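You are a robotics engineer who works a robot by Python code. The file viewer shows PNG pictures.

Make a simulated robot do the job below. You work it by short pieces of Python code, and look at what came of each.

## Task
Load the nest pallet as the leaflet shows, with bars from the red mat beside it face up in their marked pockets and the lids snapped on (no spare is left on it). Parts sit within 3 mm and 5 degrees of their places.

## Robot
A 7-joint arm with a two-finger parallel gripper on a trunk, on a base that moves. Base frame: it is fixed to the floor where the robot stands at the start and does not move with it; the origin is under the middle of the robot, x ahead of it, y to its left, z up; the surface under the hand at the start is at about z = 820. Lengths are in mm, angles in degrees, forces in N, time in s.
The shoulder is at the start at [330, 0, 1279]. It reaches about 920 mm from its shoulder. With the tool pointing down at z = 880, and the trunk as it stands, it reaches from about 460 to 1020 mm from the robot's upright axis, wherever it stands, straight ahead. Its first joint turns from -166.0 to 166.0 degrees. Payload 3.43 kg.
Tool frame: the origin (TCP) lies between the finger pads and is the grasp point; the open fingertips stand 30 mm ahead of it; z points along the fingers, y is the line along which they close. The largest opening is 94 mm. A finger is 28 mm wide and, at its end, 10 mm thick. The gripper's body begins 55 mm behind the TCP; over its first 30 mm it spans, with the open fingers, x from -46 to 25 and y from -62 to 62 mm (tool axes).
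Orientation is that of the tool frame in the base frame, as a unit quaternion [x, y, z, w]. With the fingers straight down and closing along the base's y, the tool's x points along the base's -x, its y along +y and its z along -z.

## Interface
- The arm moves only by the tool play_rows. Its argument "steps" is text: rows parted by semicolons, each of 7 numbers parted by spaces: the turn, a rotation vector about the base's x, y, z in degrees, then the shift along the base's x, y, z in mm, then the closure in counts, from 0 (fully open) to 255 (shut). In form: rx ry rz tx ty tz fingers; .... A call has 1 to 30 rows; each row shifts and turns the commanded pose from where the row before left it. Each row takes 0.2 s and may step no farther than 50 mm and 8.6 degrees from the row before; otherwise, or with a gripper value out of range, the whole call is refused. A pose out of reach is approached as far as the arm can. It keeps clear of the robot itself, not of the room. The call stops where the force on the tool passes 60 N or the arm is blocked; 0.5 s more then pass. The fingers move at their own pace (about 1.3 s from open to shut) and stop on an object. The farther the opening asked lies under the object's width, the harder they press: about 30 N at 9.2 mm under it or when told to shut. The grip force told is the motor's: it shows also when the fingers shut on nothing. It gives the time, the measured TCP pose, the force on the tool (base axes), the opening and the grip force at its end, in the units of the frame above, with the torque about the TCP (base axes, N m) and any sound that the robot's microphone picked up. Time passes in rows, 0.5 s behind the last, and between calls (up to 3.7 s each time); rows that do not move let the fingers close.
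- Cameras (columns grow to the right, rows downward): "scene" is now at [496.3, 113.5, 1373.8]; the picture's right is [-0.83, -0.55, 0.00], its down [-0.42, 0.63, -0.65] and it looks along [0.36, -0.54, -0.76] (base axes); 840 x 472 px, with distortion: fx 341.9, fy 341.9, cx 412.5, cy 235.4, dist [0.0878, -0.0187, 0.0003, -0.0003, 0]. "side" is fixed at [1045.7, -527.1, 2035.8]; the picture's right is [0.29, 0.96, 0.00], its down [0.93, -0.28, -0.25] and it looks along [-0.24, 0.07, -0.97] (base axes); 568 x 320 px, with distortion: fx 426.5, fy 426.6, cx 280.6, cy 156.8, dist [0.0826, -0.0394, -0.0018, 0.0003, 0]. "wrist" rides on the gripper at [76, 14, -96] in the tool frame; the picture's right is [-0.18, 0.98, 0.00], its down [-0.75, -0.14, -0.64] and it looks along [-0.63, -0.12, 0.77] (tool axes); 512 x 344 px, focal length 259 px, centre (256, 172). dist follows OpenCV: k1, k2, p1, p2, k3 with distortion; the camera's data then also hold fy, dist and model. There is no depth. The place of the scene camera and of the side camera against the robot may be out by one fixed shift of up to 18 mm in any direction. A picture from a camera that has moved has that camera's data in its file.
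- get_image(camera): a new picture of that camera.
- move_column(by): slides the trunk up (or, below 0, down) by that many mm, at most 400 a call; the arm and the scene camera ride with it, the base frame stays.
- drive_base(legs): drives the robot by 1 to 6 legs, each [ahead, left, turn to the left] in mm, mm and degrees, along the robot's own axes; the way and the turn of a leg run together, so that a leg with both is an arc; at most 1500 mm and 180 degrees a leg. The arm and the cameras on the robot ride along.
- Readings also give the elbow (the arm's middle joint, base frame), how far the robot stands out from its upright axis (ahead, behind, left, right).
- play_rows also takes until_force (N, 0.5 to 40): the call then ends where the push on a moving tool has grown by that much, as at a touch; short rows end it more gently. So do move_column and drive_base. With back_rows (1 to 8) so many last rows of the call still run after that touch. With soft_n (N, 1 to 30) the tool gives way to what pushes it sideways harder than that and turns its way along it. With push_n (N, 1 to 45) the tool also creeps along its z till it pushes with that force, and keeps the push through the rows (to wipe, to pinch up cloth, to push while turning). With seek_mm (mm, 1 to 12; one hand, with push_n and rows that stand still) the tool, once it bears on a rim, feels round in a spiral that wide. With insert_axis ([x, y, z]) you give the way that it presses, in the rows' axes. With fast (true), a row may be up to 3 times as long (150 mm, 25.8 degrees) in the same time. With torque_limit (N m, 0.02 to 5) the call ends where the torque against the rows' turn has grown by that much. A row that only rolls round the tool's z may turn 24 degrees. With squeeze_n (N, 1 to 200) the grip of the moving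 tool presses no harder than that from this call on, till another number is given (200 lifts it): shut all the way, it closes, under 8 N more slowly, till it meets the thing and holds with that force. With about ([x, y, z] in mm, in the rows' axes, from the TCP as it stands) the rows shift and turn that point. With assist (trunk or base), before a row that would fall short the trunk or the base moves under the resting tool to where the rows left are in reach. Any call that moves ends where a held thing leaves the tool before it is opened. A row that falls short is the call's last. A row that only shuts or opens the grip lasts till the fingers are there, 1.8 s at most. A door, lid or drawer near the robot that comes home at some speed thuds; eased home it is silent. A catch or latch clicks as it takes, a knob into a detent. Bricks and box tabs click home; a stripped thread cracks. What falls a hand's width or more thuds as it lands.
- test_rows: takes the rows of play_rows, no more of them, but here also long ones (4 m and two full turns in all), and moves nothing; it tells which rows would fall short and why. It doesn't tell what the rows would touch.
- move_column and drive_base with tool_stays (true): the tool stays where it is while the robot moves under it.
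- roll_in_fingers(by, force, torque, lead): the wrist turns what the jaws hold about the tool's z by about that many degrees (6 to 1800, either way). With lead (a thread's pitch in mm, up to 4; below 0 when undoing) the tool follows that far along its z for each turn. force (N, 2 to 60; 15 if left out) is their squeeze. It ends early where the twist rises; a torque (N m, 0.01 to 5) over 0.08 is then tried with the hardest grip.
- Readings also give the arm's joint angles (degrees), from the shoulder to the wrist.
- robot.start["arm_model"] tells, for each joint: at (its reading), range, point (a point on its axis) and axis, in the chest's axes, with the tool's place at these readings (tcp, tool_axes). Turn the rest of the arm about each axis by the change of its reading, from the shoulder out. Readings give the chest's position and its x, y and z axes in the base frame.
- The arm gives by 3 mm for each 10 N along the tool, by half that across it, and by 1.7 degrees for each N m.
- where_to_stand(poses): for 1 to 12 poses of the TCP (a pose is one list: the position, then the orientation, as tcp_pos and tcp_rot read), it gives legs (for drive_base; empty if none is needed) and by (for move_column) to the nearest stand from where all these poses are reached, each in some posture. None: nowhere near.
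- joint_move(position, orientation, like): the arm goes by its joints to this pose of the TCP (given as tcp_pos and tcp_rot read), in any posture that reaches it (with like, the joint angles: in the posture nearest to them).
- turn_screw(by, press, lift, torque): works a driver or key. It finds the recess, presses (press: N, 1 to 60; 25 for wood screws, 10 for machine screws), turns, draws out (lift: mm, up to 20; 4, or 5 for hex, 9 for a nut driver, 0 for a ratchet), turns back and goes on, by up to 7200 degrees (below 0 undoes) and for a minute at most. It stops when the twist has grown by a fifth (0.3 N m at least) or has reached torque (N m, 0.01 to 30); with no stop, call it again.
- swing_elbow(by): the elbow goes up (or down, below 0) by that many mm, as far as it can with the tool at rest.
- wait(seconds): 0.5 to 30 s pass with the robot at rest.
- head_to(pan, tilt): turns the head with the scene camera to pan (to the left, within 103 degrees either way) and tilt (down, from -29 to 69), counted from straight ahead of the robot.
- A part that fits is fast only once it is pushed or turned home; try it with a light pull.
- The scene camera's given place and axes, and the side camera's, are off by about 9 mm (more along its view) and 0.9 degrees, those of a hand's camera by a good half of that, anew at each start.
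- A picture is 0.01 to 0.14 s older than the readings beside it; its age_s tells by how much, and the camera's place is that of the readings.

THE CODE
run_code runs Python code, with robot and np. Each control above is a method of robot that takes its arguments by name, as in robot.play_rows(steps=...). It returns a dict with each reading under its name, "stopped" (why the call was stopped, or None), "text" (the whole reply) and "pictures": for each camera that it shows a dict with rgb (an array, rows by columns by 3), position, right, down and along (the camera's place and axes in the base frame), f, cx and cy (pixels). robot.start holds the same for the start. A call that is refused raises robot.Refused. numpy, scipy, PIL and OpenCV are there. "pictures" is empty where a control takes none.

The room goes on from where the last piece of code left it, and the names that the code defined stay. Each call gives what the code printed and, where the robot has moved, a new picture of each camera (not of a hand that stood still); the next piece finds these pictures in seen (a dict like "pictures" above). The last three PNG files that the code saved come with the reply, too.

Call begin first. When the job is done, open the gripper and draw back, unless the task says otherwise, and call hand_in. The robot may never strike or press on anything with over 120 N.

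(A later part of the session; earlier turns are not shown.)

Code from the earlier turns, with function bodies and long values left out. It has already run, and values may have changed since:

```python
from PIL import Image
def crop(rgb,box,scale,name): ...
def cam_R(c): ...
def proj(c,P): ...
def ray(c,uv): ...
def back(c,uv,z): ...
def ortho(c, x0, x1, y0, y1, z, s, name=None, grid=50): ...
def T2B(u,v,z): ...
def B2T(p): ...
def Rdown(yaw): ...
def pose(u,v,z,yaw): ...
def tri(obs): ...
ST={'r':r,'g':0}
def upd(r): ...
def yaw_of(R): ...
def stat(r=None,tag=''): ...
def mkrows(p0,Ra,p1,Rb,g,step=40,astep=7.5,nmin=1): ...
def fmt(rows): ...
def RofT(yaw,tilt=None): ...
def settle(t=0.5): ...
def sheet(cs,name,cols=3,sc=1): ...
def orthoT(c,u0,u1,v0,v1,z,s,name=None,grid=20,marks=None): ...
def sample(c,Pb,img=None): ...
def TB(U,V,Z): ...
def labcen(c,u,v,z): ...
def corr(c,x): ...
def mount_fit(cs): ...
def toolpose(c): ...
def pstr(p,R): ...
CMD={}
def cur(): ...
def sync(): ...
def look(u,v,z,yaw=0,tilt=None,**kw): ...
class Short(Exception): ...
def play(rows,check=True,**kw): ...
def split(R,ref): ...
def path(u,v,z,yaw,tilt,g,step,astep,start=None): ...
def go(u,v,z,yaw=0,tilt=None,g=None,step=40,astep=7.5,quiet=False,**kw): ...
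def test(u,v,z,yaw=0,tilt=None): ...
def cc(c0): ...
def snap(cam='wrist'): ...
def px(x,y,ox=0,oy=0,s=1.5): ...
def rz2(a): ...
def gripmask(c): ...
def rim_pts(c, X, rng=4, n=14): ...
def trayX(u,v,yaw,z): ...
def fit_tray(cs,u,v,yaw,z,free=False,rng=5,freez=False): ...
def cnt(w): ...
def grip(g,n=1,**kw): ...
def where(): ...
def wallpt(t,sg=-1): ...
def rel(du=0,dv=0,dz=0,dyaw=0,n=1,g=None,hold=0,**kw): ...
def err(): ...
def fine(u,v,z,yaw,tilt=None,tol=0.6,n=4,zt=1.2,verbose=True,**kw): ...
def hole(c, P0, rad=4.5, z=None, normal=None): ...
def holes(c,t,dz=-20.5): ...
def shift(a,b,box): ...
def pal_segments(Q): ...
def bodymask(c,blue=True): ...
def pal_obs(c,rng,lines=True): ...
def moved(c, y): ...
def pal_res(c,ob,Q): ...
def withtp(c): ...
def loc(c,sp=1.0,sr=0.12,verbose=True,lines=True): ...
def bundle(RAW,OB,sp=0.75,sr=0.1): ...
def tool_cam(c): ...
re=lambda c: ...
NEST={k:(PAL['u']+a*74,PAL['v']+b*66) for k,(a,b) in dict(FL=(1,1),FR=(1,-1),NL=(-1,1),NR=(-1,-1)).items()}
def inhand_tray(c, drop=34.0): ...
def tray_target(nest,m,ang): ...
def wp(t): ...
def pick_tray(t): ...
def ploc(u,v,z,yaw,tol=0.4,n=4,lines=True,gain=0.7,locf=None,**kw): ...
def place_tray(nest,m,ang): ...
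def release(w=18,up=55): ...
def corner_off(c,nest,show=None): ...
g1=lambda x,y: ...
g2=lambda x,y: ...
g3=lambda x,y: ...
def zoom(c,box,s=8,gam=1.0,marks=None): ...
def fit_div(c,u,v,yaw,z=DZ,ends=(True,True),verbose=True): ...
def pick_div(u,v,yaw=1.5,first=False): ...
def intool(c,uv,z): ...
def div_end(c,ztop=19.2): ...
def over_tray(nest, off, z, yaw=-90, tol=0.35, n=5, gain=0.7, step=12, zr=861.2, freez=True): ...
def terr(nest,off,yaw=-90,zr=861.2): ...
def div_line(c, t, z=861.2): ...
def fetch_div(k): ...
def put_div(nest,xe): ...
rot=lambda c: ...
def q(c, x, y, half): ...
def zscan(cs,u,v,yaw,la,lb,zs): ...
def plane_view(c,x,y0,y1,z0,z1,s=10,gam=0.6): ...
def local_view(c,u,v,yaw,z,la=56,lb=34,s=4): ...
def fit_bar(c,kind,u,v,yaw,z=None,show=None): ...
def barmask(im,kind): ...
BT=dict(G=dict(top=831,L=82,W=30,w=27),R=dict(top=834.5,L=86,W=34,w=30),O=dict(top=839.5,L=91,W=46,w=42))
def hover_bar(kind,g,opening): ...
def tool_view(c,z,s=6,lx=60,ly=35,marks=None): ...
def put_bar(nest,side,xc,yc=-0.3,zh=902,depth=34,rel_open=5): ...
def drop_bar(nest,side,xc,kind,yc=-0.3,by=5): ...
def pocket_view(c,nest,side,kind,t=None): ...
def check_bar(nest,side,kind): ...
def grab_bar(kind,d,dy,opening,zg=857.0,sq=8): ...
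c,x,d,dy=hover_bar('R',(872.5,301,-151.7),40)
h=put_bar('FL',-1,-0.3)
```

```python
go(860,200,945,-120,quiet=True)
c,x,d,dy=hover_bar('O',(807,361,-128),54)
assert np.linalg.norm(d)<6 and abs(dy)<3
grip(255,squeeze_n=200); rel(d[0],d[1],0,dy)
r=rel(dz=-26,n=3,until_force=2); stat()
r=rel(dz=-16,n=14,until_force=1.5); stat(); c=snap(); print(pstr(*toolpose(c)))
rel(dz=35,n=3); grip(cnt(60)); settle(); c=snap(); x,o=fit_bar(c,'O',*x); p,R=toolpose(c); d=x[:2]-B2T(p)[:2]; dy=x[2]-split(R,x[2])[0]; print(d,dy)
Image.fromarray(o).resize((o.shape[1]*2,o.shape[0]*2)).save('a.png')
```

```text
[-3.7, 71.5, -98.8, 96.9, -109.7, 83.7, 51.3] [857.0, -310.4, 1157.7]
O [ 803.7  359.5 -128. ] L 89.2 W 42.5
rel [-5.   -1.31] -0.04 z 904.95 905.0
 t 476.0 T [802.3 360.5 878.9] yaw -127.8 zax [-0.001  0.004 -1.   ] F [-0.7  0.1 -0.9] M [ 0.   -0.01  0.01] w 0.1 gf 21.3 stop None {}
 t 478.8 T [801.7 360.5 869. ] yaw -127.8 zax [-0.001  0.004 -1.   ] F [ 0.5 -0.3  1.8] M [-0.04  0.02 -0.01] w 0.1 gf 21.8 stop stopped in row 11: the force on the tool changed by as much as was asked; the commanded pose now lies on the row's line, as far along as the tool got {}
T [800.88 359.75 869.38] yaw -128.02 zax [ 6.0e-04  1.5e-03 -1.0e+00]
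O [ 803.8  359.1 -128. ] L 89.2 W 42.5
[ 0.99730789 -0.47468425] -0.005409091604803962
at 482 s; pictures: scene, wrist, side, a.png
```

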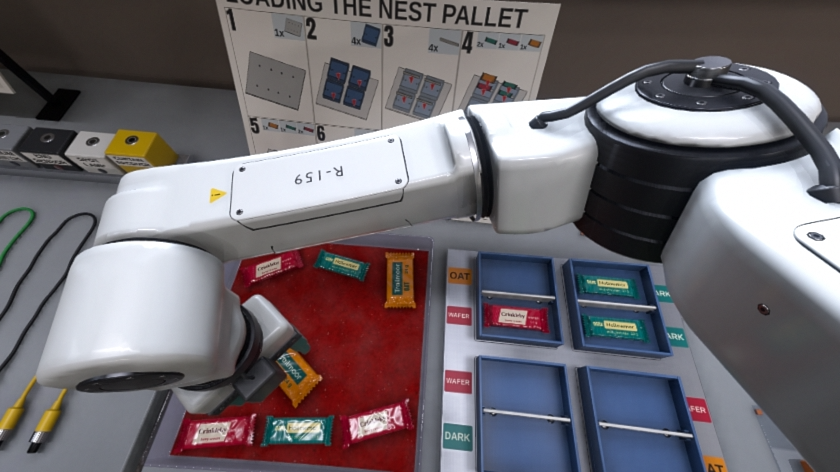

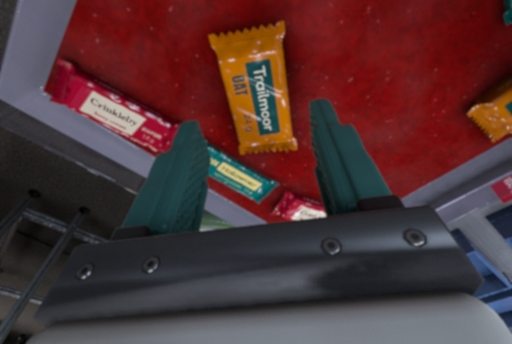

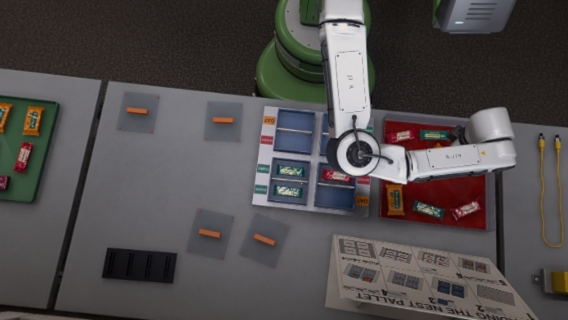

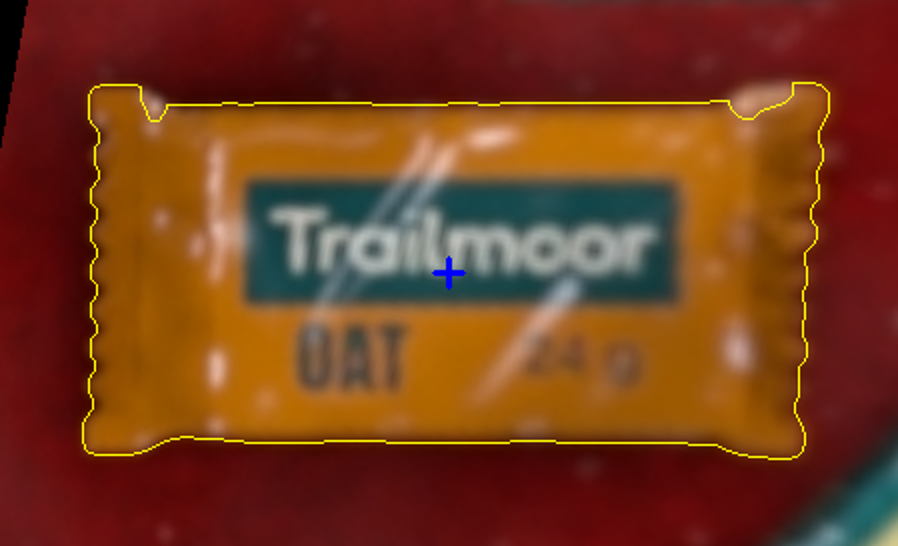

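```python
BT['O'].update(top=838.5)
c3=grab_bar('O',d,dy,53,zg=863.0,sq=9)
```

```text
t 482.8 T [803.1 359.2 903.7] yaw -127.9 zax [-0.001  0.004 -1.   ] F [0.3 0.1 0.5] M [0.02 0.02 0.02] w 52.8 gf 0.1 stop None {}
 t 484.6 T [802.9 360.1 871.4] yaw -127.9 zax [-0.001  0.004 -1.   ] F [ 0.  -0.3 -0.1] M [ 0.01 -0.02  0.  ] w 52.8 gf 0.1 stop None {}
 t 487.4 T [803.9 360.  856. ] yaw -127.9 zax [ 0.     0.003 -1.   ] F [-0.3  0.3  1.3] M [-0.06 -0.03  0.05] w 52.8 gf 0.5 stop stopped in row 12: the force on the tool changed by as much as was asked; the commanded pose now lies on the row's line, as far along as the tool got {}
 t 489.8 T [803.  360.4 864.6] yaw -127.9 zax [ 0.     0.003 -1.   ] F [0.3 0.9 0. ] M [-0.06 -0.01  0.  ] w 39.6 gf 5.2 stop None {}
 t 492.2 T [804.4 360.9 926.2] yaw -127.9 zax [ 0.     0.003 -1.   ] F [0.2 0.4 0.3] M [-0.05  0.01 -0.05] w 39.6 gf 5.3 stop None {}
at 492 s; pictures: scene, wrist, side, b.png
```

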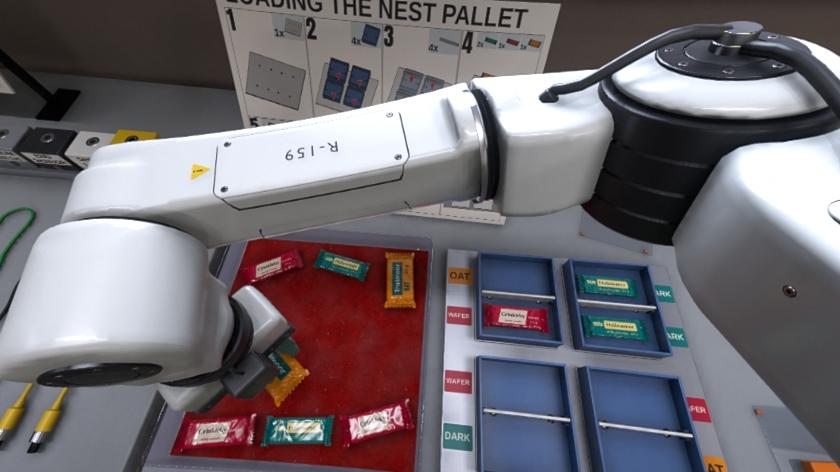

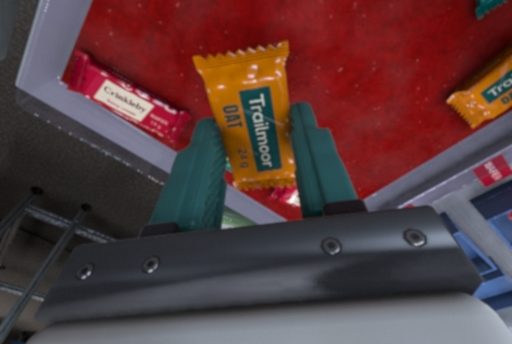

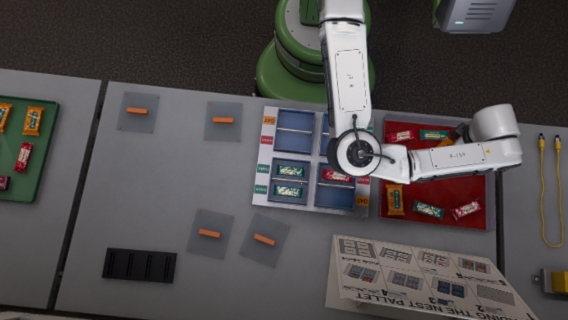

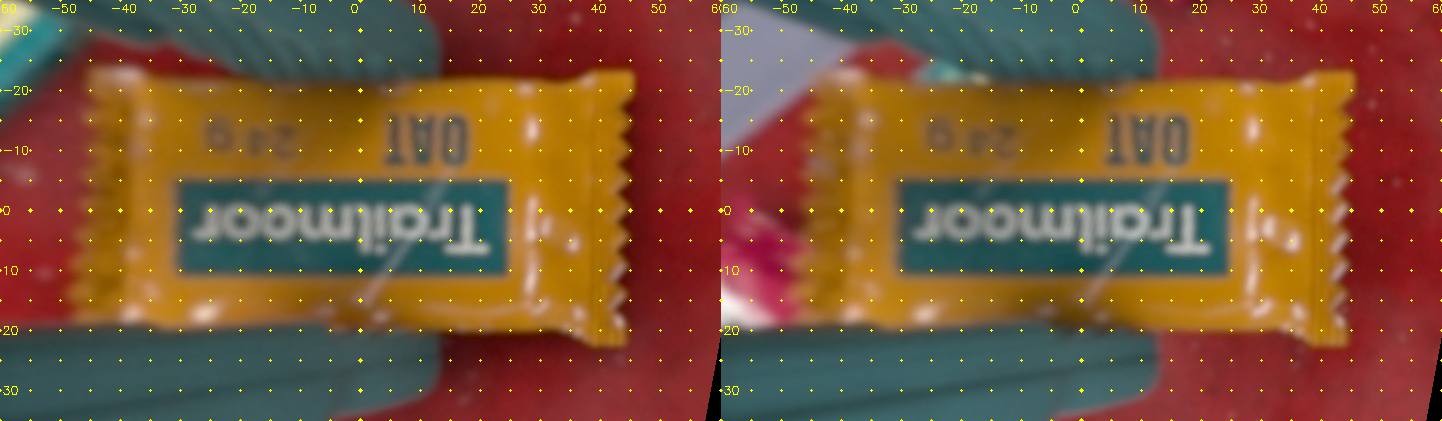

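```python
def put_oat(nest,side,xc,yc=-0.3):
    off=(xc,-30.25*side+yc)
    go(NEST[nest][0]+30.25*side,NEST[nest][1],935,-90,quiet=True,step=25,astep=5); print(ST['r']['joint angles'],ST['r']['elbow'])
    c,d=over_tray(nest,off,906,tol=0.7,n=3); c,d,h=terr(nest,off)
    r=rel(d[0]*.6,d[1]*.6,893.2-h,n=7,until_force=2); stat(); settle()
    c2,d,h=terr(nest,off)
    if np.linalg.norm(d)>0.7 or h>894:
        rel(d[0]*.8,d[1]*.8,(893.2-h)*.8,hold=1); c2,d,h=terr(nest,off)
    sheet([c,c2],'b.png',cols=2,sc=1.5); return h
go(830,220,935,-110,quiet=True,step=25,astep=5)
h=put_oat('FL',1,-1.0); stat()
```

```text
[43.6, 87.2, -110.6, 108.3, -99.2, 71.4, -23.1] [697.5, -555.5, 1250.0]
tray [9.2478e+02 5.5840e+01 1.0000e-02 8.6211e+02 6.0500e+01 5.3000e+01] n [[5, 13, 12, 0]] rms 0.06
  err [ 0.61 -0.87  0.93] dyaw 0.10 tilt [-0.01  0.31  0.  ]
tray [ 9.2422e+02  5.5450e+01 -5.0000e-02  8.6019e+02  6.0500e+01  5.3000e+01] n [[5, 14, 12, 0]] rms 0.07
  err [ 0.63 -0.69  1.17] dyaw -0.40 tilt [ 0.14 -0.35  0.  ]
tray [ 9.2421e+02  5.6240e+01 -6.0000e-02  8.6118e+02  6.0500e+01  5.3000e+01] n [[6, 14, 12, 3]] rms 0.45
  err [-0.46  0.46 -0.62] dyaw 0.11 tilt [ 0.16 -0.3   0.  ]
tray [ 9.2421e+02  5.6240e+01 -6.0000e-02  8.6118e+02  6.0500e+01  5.3000e+01] n [[6, 14, 12, 3]] rms 0.44
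  err [-0.46  0.4 ] z 906.62
 t 501.8 T [955.1  56.9 892.2] yaw -90.0 zax [ 0.005  0.004 -1.   ] F [ 0.2 -0.5 -0.2] M [0.   0.02 0.01] w 39.6 gf 5.3 stop None {}
tray [ 9.2345e+02  5.5240e+01 -1.3000e-01  8.6159e+02  6.0500e+01  5.3000e+01] n [[5, 14, 12, 5]] rms 0.08
  err [-0.55  0.16] z 892.95
 t 502.3 T [955.1  56.8 892.2] yaw -90.0 zax [ 0.005  0.004 -1.   ] F [-0.3 -0.4  0.3] M [-0.01 -0.01 -0.02] w 39.6 gf 5.8 stop None {}
at 502 s; pictures: scene, wrist, side, b.png
```

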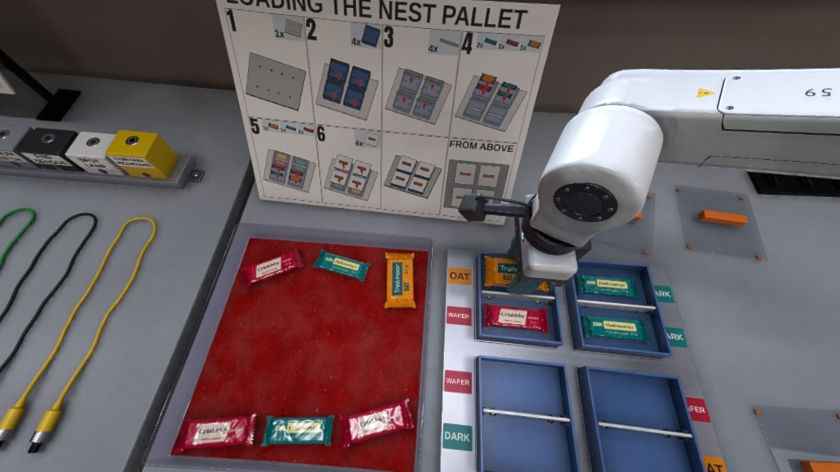

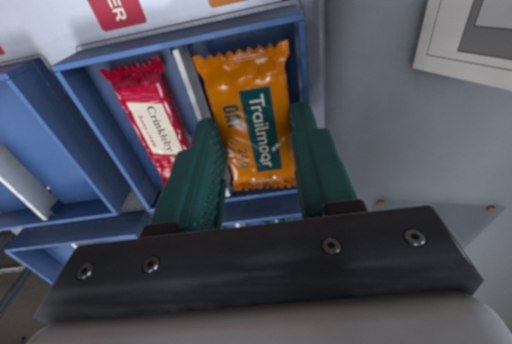

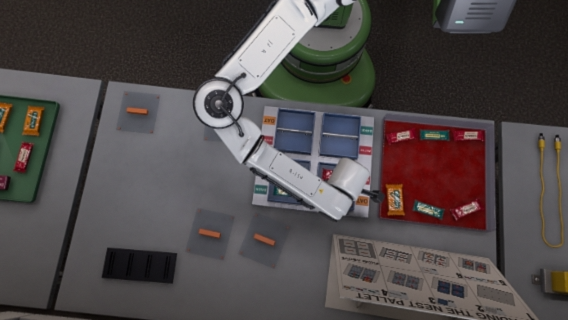

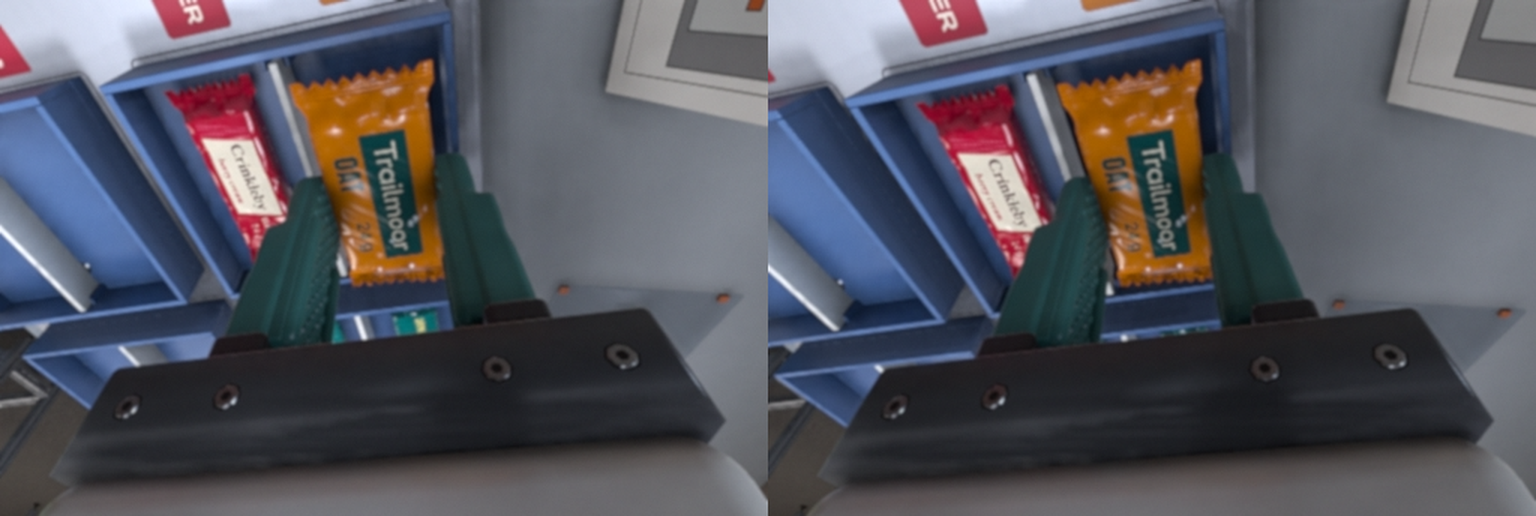

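```python
r=grip(cnt(48),squeeze_n=200); print(r['text']); settle()
rel(dz=38,n=3); grip(cnt(75)); settle(); c=check_bar('FL',1,'O')
```

```text
time_s: 503.1
tcp_pos: [901.8, -321.0, 891.8]
tcp_rot: [0.834, 0.551, -0.001, -0.002]
wrist_force: [-0.4, -0.1, -0.6]
mean force: [0.0, 0.21, 0.05]
wrist_torque: [0.01, -0.01, 0.02]
gripper_width: 47.3
grasp_force: 0.0
joint angles: [42.7, 82.9, -113.6, 104.6, -103.3, 69.4, -23.9]
elbow: [701.5, -547.0, 1222.4]
joints allow a turn about the tool's z of: [220.0, -150.0]
trunk travel left (down, up): [-477.0, 133.0]
robot x, y, heading: [212.1, -104.0, -22.9]
stands out: [831.0, 450.0, 344.0, 342.0]
chest position: [516.0, -231.0, 1282.4]
chest axes: [[0.9222, -0.3868, -0.0002], [0.3868, 0.9222, 0.0], [0.0002, -0.0001, 1.0]]
head pan, tilt: [5.0, 62.1]
tray [ 9.2388e+02  5.5340e+01 -7.0000e-02  8.6081e+02  6.0500e+01  5.3000e+01] n [[14, 11, 11, 9]] rms 0.06
at 506 s; pictures: scene, wrist, side, c.png
```

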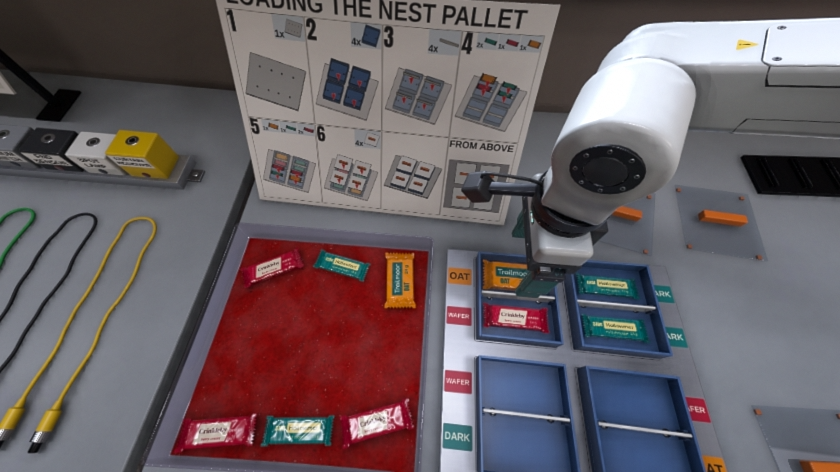

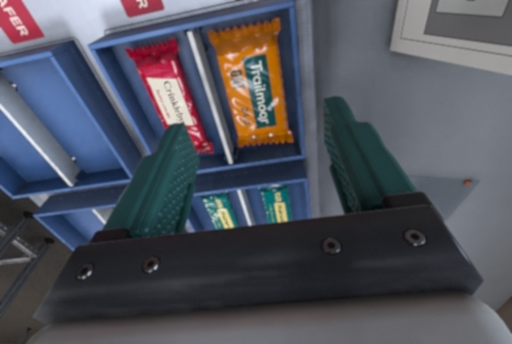

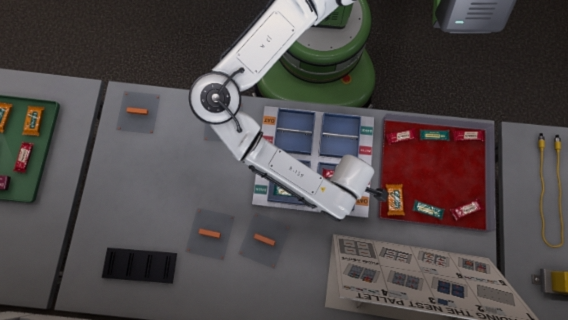

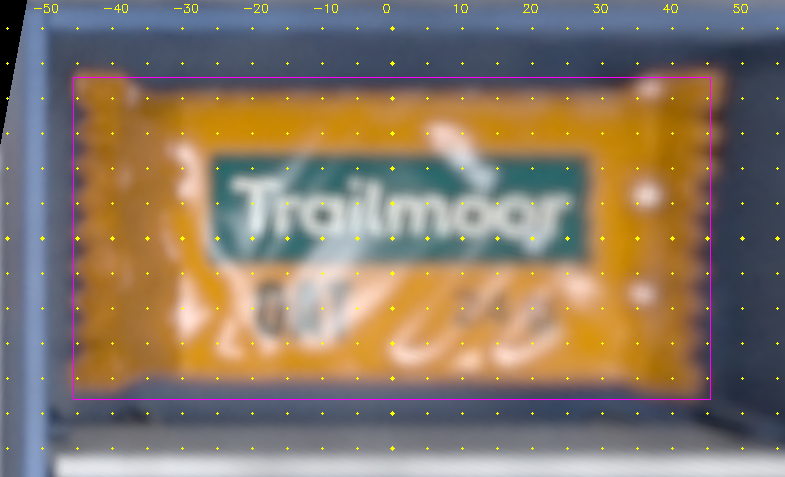

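```python
go(850,200,945,-80,quiet=True)
c,x,d,dy=hover_bar('R',(750,234,-73),40)
```

```text
[9.4, 77.6, -112.3, 121.9, -112.3, 78.5, 10.4] [837.9, -389.4, 1192.1]
R [751.4 233.  -72.3] L 92.0 W 28.5
rel [ 2.96 -1.78] 0.74 z 903.59 905.0
at 510 s; pictures: scene, wrist, side, a.png
```

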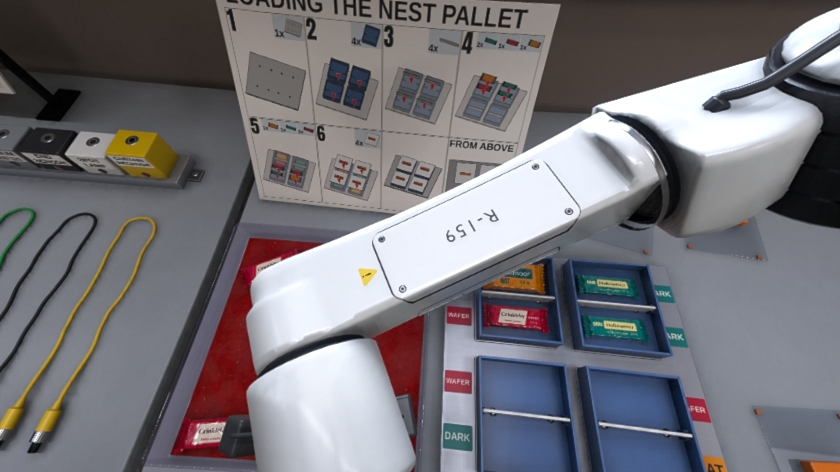

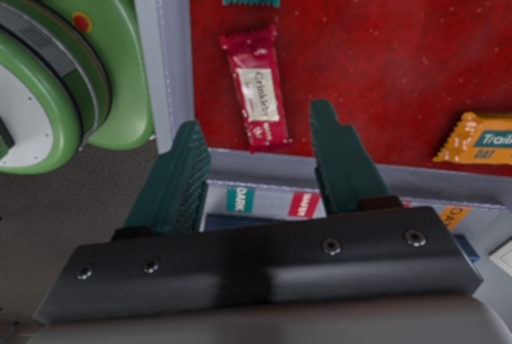

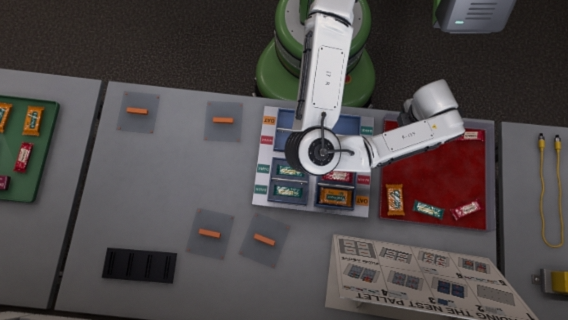

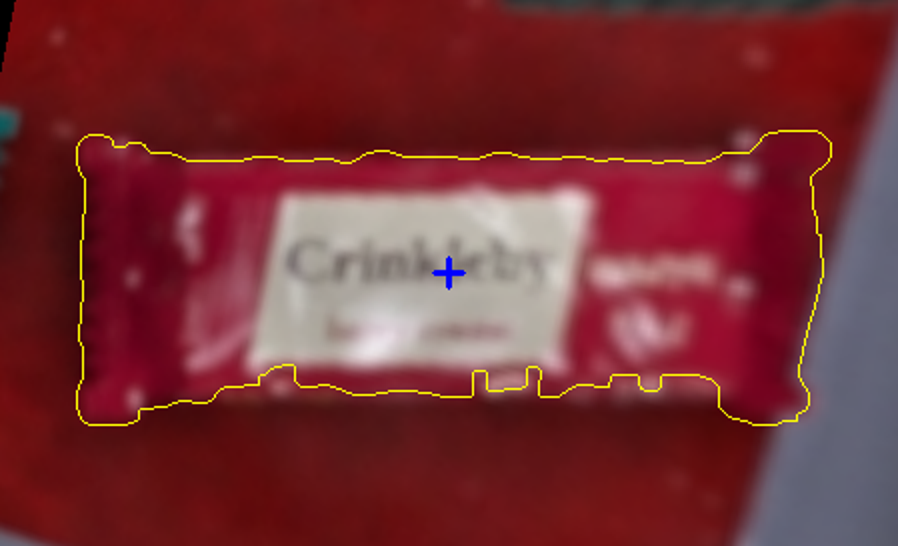

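```python
c3=grab_bar('R',d+np.array([-0.5,-0.2]),dy,40)
```

```text
t 511.3 T [751.7 232.8 904.3] yaw -72.6 zax [-0.006 -0.004 -1.   ] F [-0.8 -0.4 -1.2] M [-0.01  0.01  0.  ] w 40.8 gf 0.1 stop None {}
 t 513.0 T [752.3 231.3 870.4] yaw -72.5 zax [-0.007 -0.006 -1.   ] F [0.6 0.1 0.2] M [-0.01 -0.01 -0.03] w 40.8 gf 0.0 stop None {}
 t 515.8 T [752.5 232.7 854.7] yaw -72.5 zax [-0.006 -0.004 -1.   ] F [-0.4  0.2  0.8] M [ 0.   -0.01  0.  ] w 40.8 gf 0.0 stop stopped in row 11: the force on the tool changed by as much as was asked; the commanded pose now lies on the row's line, as far along as the tool got {}
 t 518.4 T [752.  231.  857.6] yaw -72.5 zax [-0.008 -0.003 -1.   ] F [-0.1 -0.4 -0.4] M [ 0.    0.   -0.02] w 28.5 gf 6.9 stop None {}
 t 520.9 T [750.7 230.2 922.8] yaw -72.5 zax [-0.008 -0.003 -1.   ] F [-0.9 -0.2  0.2] M [ 0.02 -0.04 -0.02] w 28.5 gf 6.7 stop None {}
at 521 s; pictures: scene, wrist, side, b.png
```

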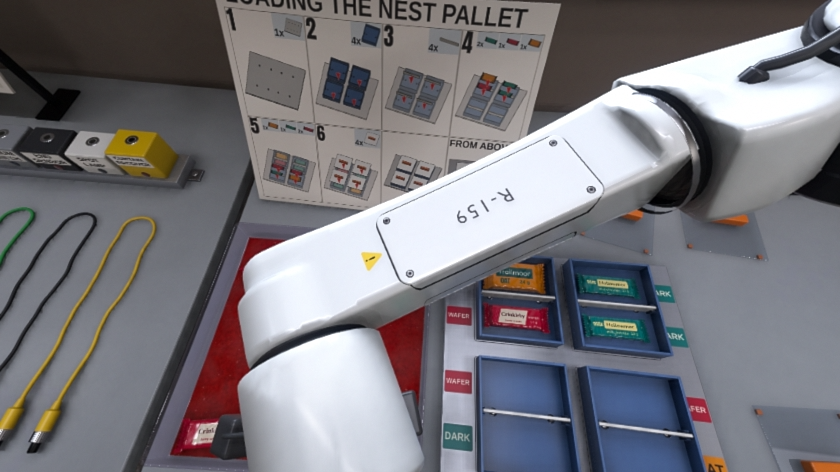

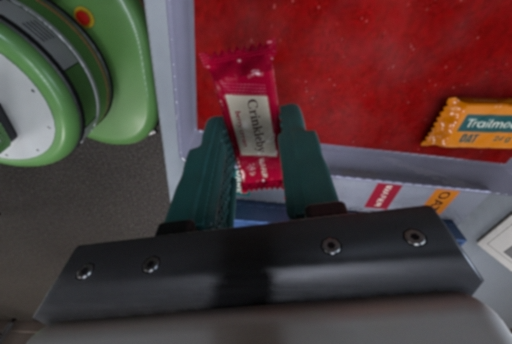

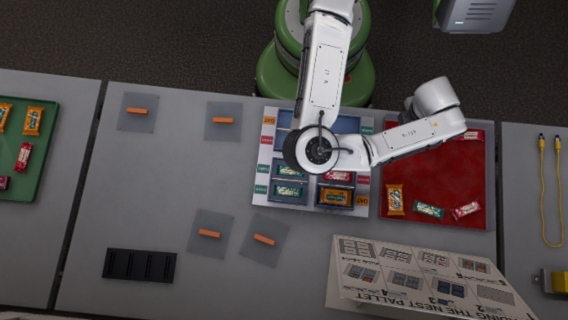

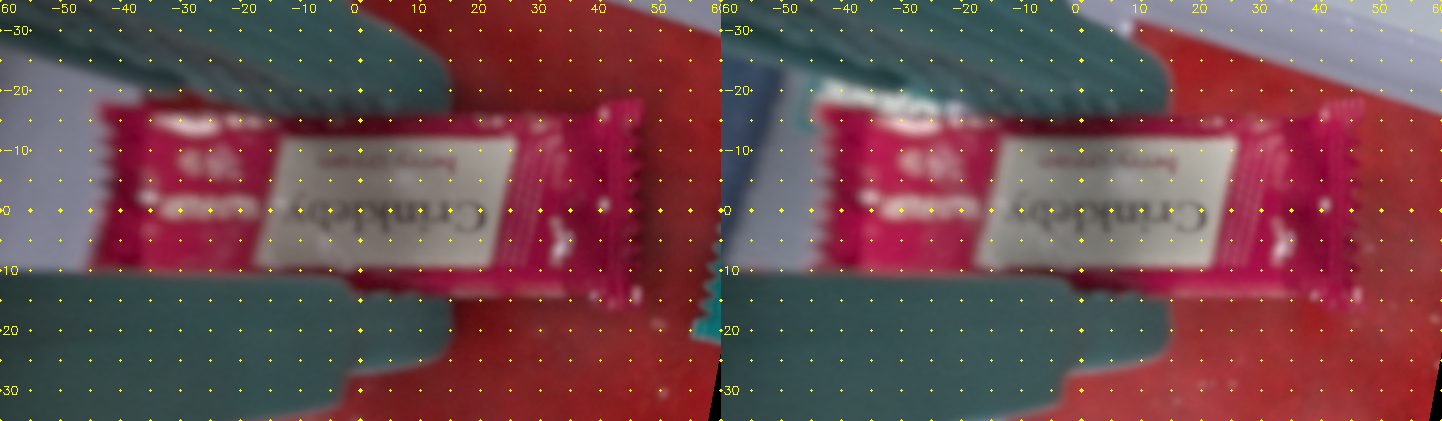

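```python
h=put_bar('NR',1,1.3)
if h<875: c=drop_bar('NR',1,1.3,'R',by=4.5)
```

```text
[66.3, 101.2, -126.6, 134.0, -108.8, 56.4, -20.2] [551.4, -600.8, 1331.1]
tray [ 7.7674e+02 -7.7740e+01 -7.0000e-02  8.6029e+02  6.0500e+01  5.3000e+01] n [[8, 14, 12, 4]] rms 0.35
  err [ 0.02 -0.51 -1.08] dyaw -0.25 tilt [-0.16 -0.15  0.  ]
 t 528.5 T [806.8 -76.5 873.2] yaw -89.7 zax [ 0.002 -0.004 -1.   ] F [-0.8  0.8  0.9] M [-0.02  0.05  0.03] w 28.5 gf 7.1 stop stopped in row 14: the force on the tool changed by as much as was asked; the commanded pose now lies on the row's line, as far along as the tool got {}
tray [ 7.7606e+02 -7.7070e+01 -1.9000e-01  8.6178e+02  6.0500e+01  5.3000e+01] n [[6, 12, 12, 0]] rms 0.12
  err [-0.31  0.01] z 872.85
tray [ 7.7606e+02 -7.7070e+01 -1.9000e-01  8.6177e+02  6.0500e+01  5.3000e+01] n [[6, 12, 12, 0]] rms 0.12
  err [-0.31  0.01] z 872.85
 t 529.0 T [807.1 -76.6 872.8] yaw -89.7 zax [ 0.002 -0.004 -1.   ] F [-0.4  0.2  0.2] M [ 0.01 -0.01  0.01] w 33.6 gf 0.0 stop None {}
 t 530.5 T [806.8 -77.  898.1] yaw -89.7 zax [ 0.002 -0.004 -1.   ] F [-0.2  0.3 -0.2] M [-0.02  0.02  0.01] w 33.6 gf 0.1 stop None {}
tray [ 7.7656e+02 -7.6090e+01 -2.0000e-01  8.6098e+02  6.0500e+01  5.3000e+01] n [[14, 12, 10, 8]] rms 0.22
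at 533 s; pictures: scene, wrist, side, b.png, c.png
```

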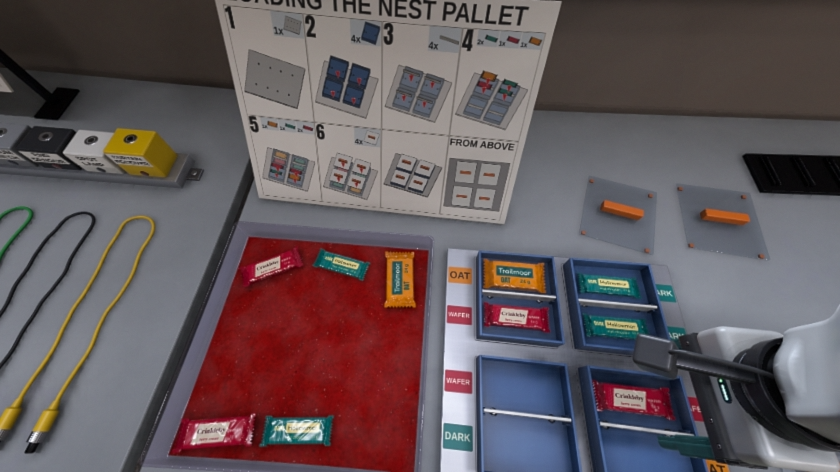

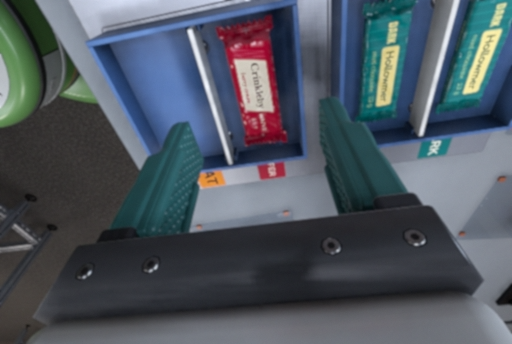

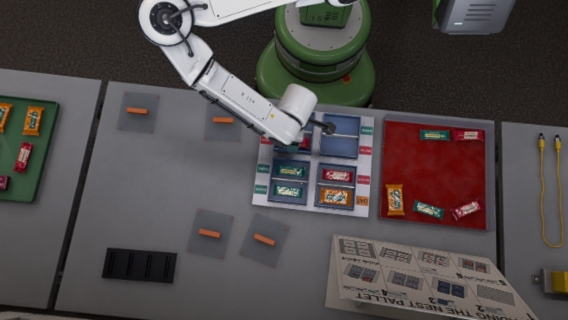

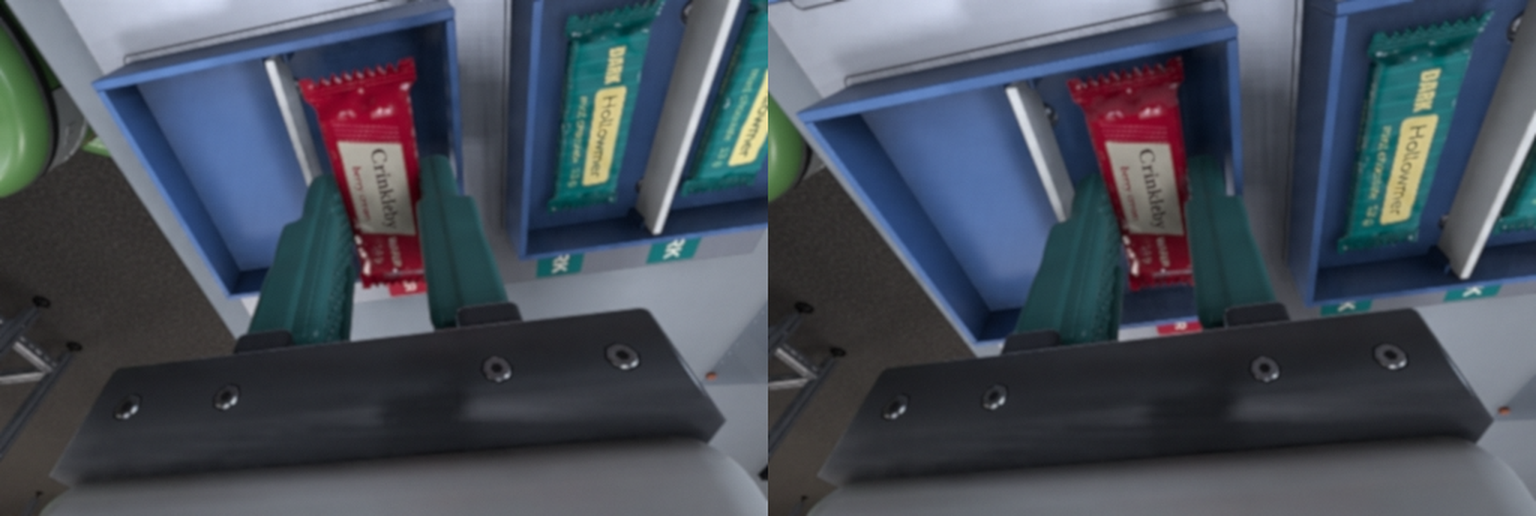

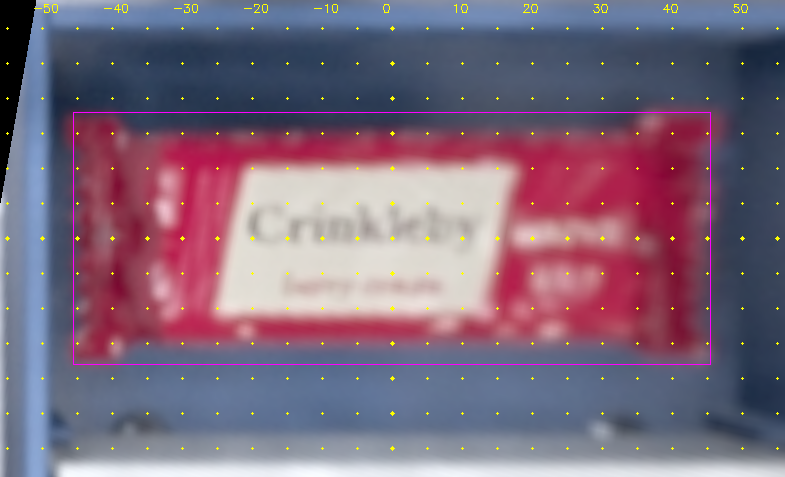

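```python
go(850,200,945,-70,quiet=True)
c,x,d,dy=hover_bar('R',(947,422,-61),40)
```

```text
[-14.1, 81.2, -105.8, 62.1, -90.4, 72.2, -41.1] [880.7, -252.0, 1209.7]
R [945.  420.3 -62. ] L 90.0 W 29.5
rel [-3.68 -5.13] -0.81 z 905.07 905.0
at 538 s; pictures: scene, wrist, side, a.png
```

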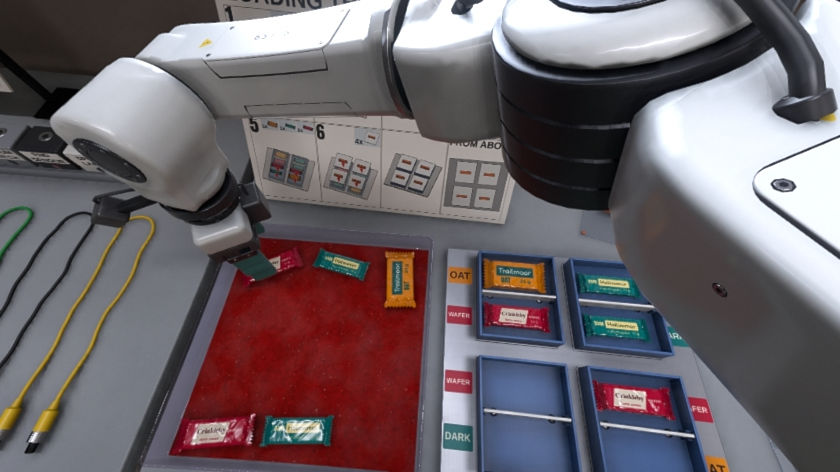

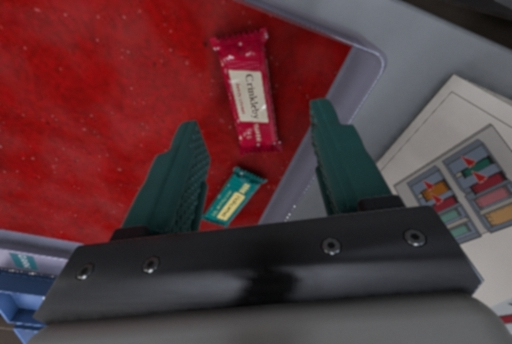

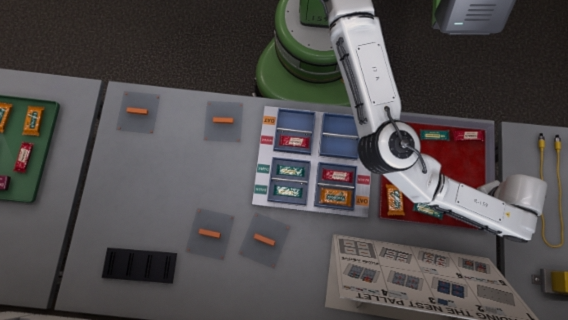

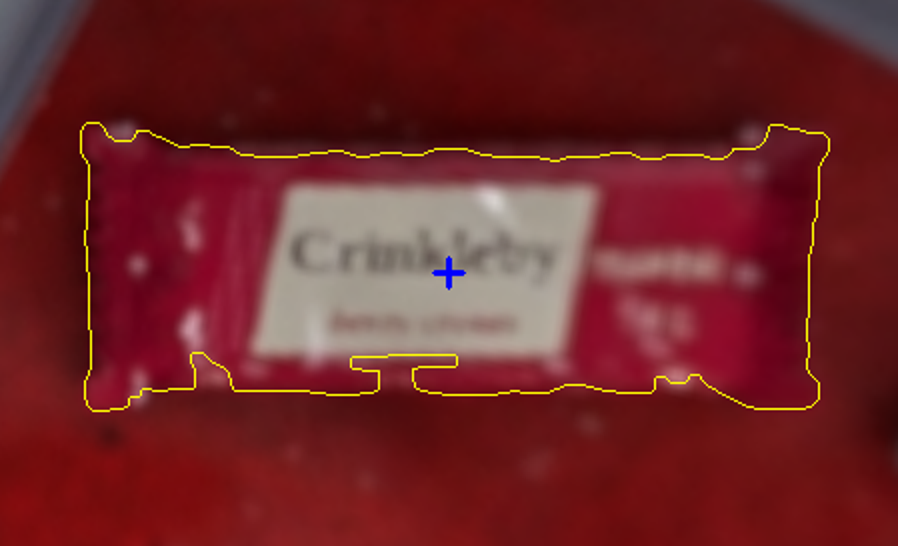

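```python
c3=grab_bar('R',d+np.array([0.4,0.2]),dy,40)
```

```text
t 539.6 T [945.3 419.9 903.7] yaw -61.6 zax [-0.003 -0.003 -1.   ] F [0.5 0.5 0.2] M [ 0.01  0.   -0.01] w 40.3 gf 0.1 stop None {}
 t 541.4 T [944.  417.7 870.8] yaw -61.6 zax [-0.005 -0.002 -1.   ] F [ 0.  -0.1 -0.1] M [-0.    0.01  0.03] w 40.3 gf 0.0 stop None {}
 t 544.3 T [944.2 419.7 856. ] yaw -61.6 zax [-0.003 -0.003 -1.   ] F [-0.5 -2.3  1.4] M [-0.01 -0.02  0.  ] w 40.1 gf 0.1 stop stopped in row 12: the force on the tool changed by as much as was asked; the commanded pose now lies on the row's line, as far along as the tool got {}
 t 546.9 T [944.1 418.4 857.5] yaw -61.6 zax [-0.004 -0.005 -1.   ] F [1.3 0.9 0.8] M [-0.02  0.   -0.02] w 28.6 gf 7.3 stop None {}
 t 549.4 T [943.6 418.2 922.8] yaw -61.6 zax [-0.006 -0.004 -1.   ] F [-0.5 -0.   0.2] M [-0.01  0.01 -0.02] w 28.6 gf 7.8 stop None {}
at 549 s; pictures: scene, wrist, side, b.png
```

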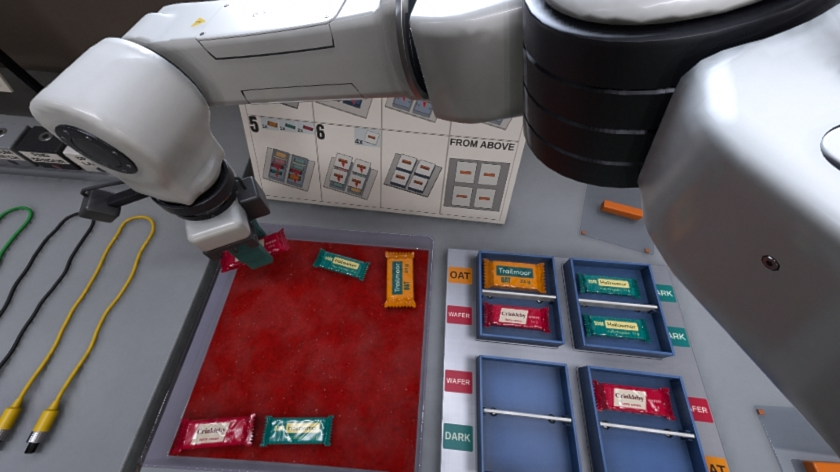

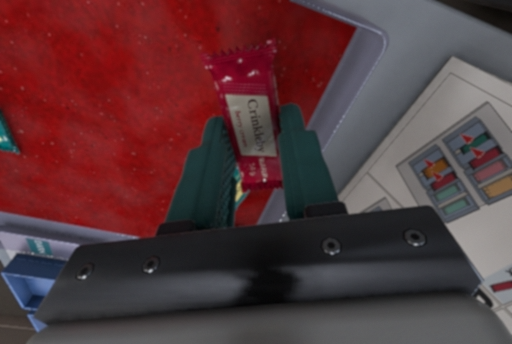

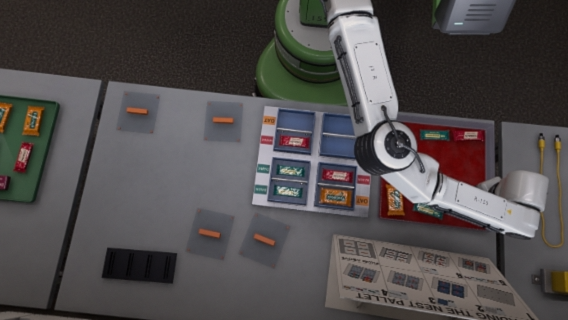

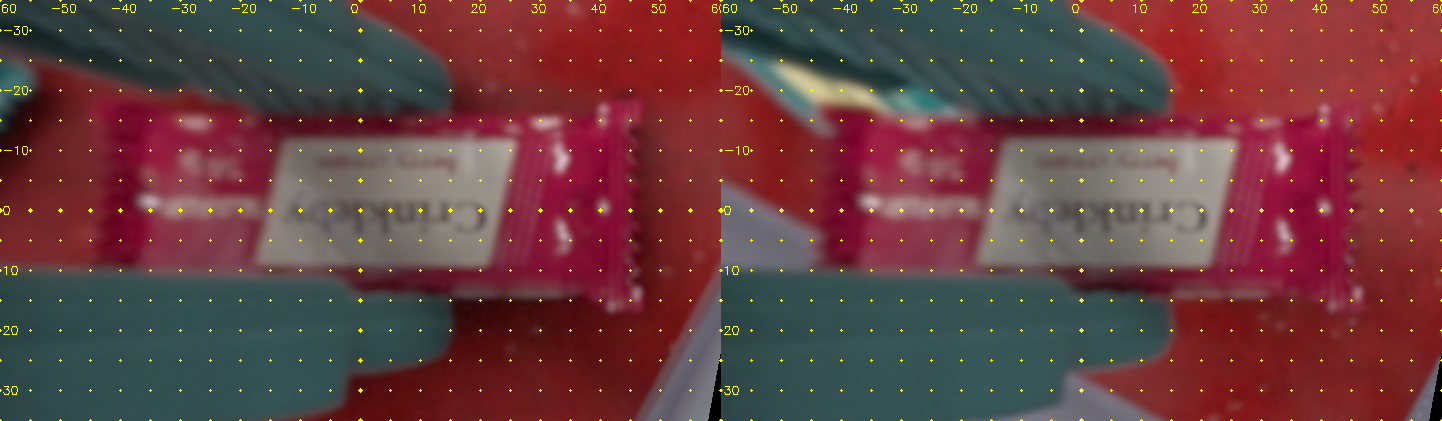

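```python
h=put_bar('NL',1,1.5)
assert h<875
c=drop_bar('NL',1,1.5,'R',by=4.5)
go(800,200,945,-86,quiet=True)
c,x,d,dy=hover_bar('G',(737.3,330,-86),36)
orthoT(c,670,780,270,390,866,6,'b.png',grid=10);
```

```text
[41.4, 93.6, -121.6, 133.5, -110.4, 65.0, 5.9] [702.6, -553.7, 1280.4]
tray [7.7538e+02 5.4960e+01 3.0000e-02 8.6030e+02 6.0500e+01 5.3000e+01] n [[7, 14, 12, 2]] rms 0.45
  err [-0.88  0.22  1.6 ] dyaw 0.02 tilt [-0.03 -0.15  0.  ]
tray [7.7611e+02 5.6530e+01 3.0000e-02 8.6050e+02 6.0500e+01 5.3000e+01] n [[7, 14, 11, 3]] rms 0.43
  err [-0.2   0.3   0.19] dyaw 0.03 tilt [ 0.03 -0.2   0.  ]
 t 558.8 T [806.1  55.4 872.9] yaw -90.1 zax [ 0.002 -0.001 -1.   ] F [0.2 0.1 0.8] M [-0.04 -0.01 -0.02] w 28.6 gf 7.5 stop stopped in row 14: the force on the tool changed by as much as was asked; the commanded pose now lies on the row's line, as far along as the tool got {}
tray [775.53  56.84   0.   862.4   60.5   53.  ] n [[6, 11, 12, 0]] rms 0.15
  err [0.61 0.82] z 872.77
tray [775.53  56.85   0.   862.41  60.5   53.  ] n [[6, 11, 12, 0]] rms 0.15
  err [0.6  0.83] z 872.76
tray [ 7.7506e+02  5.6420e+01 -1.0000e-02  8.6163e+02  6.0500e+01  5.3000e+01] n [[6, 10, 12, 0]] rms 0.17
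  err [0.48 0.88] z 873.30
 t 560.1 T [805.9  54.9 873.8] yaw -90.1 zax [ 0.003  0.001 -1.   ] F [ 0.2  0.7 -0.1] M [ 0.01  0.03 -0.03] w 33.9 gf 0.0 stop None {}
 t 561.5 T [806.1  56.3 898.4] yaw -90.1 zax [ 0.003  0.001 -1.   ] F [-1.3  0.2  0. ] M [ 0.02  0.02 -0.02] w 33.9 gf 0.1 stop None {}
tray [ 7.7558e+02  5.6430e+01 -4.0000e-02  8.6062e+02  6.0500e+01  5.3000e+01] n [[14, 11, 10, 9]] rms 0.08
[-7.5, 80.3, -109.3, 108.8, -105.8, 75.3, 26.3] [877.5, -294.4, 1202.4]
G [736.6 328.2 -86.2] L 81.8 W 27.8
rel [-0.17 -2.07] 0.02 z 907.16 905.0
at 568 s; pictures: scene, wrist, side, c.png, a.png, b.png
```

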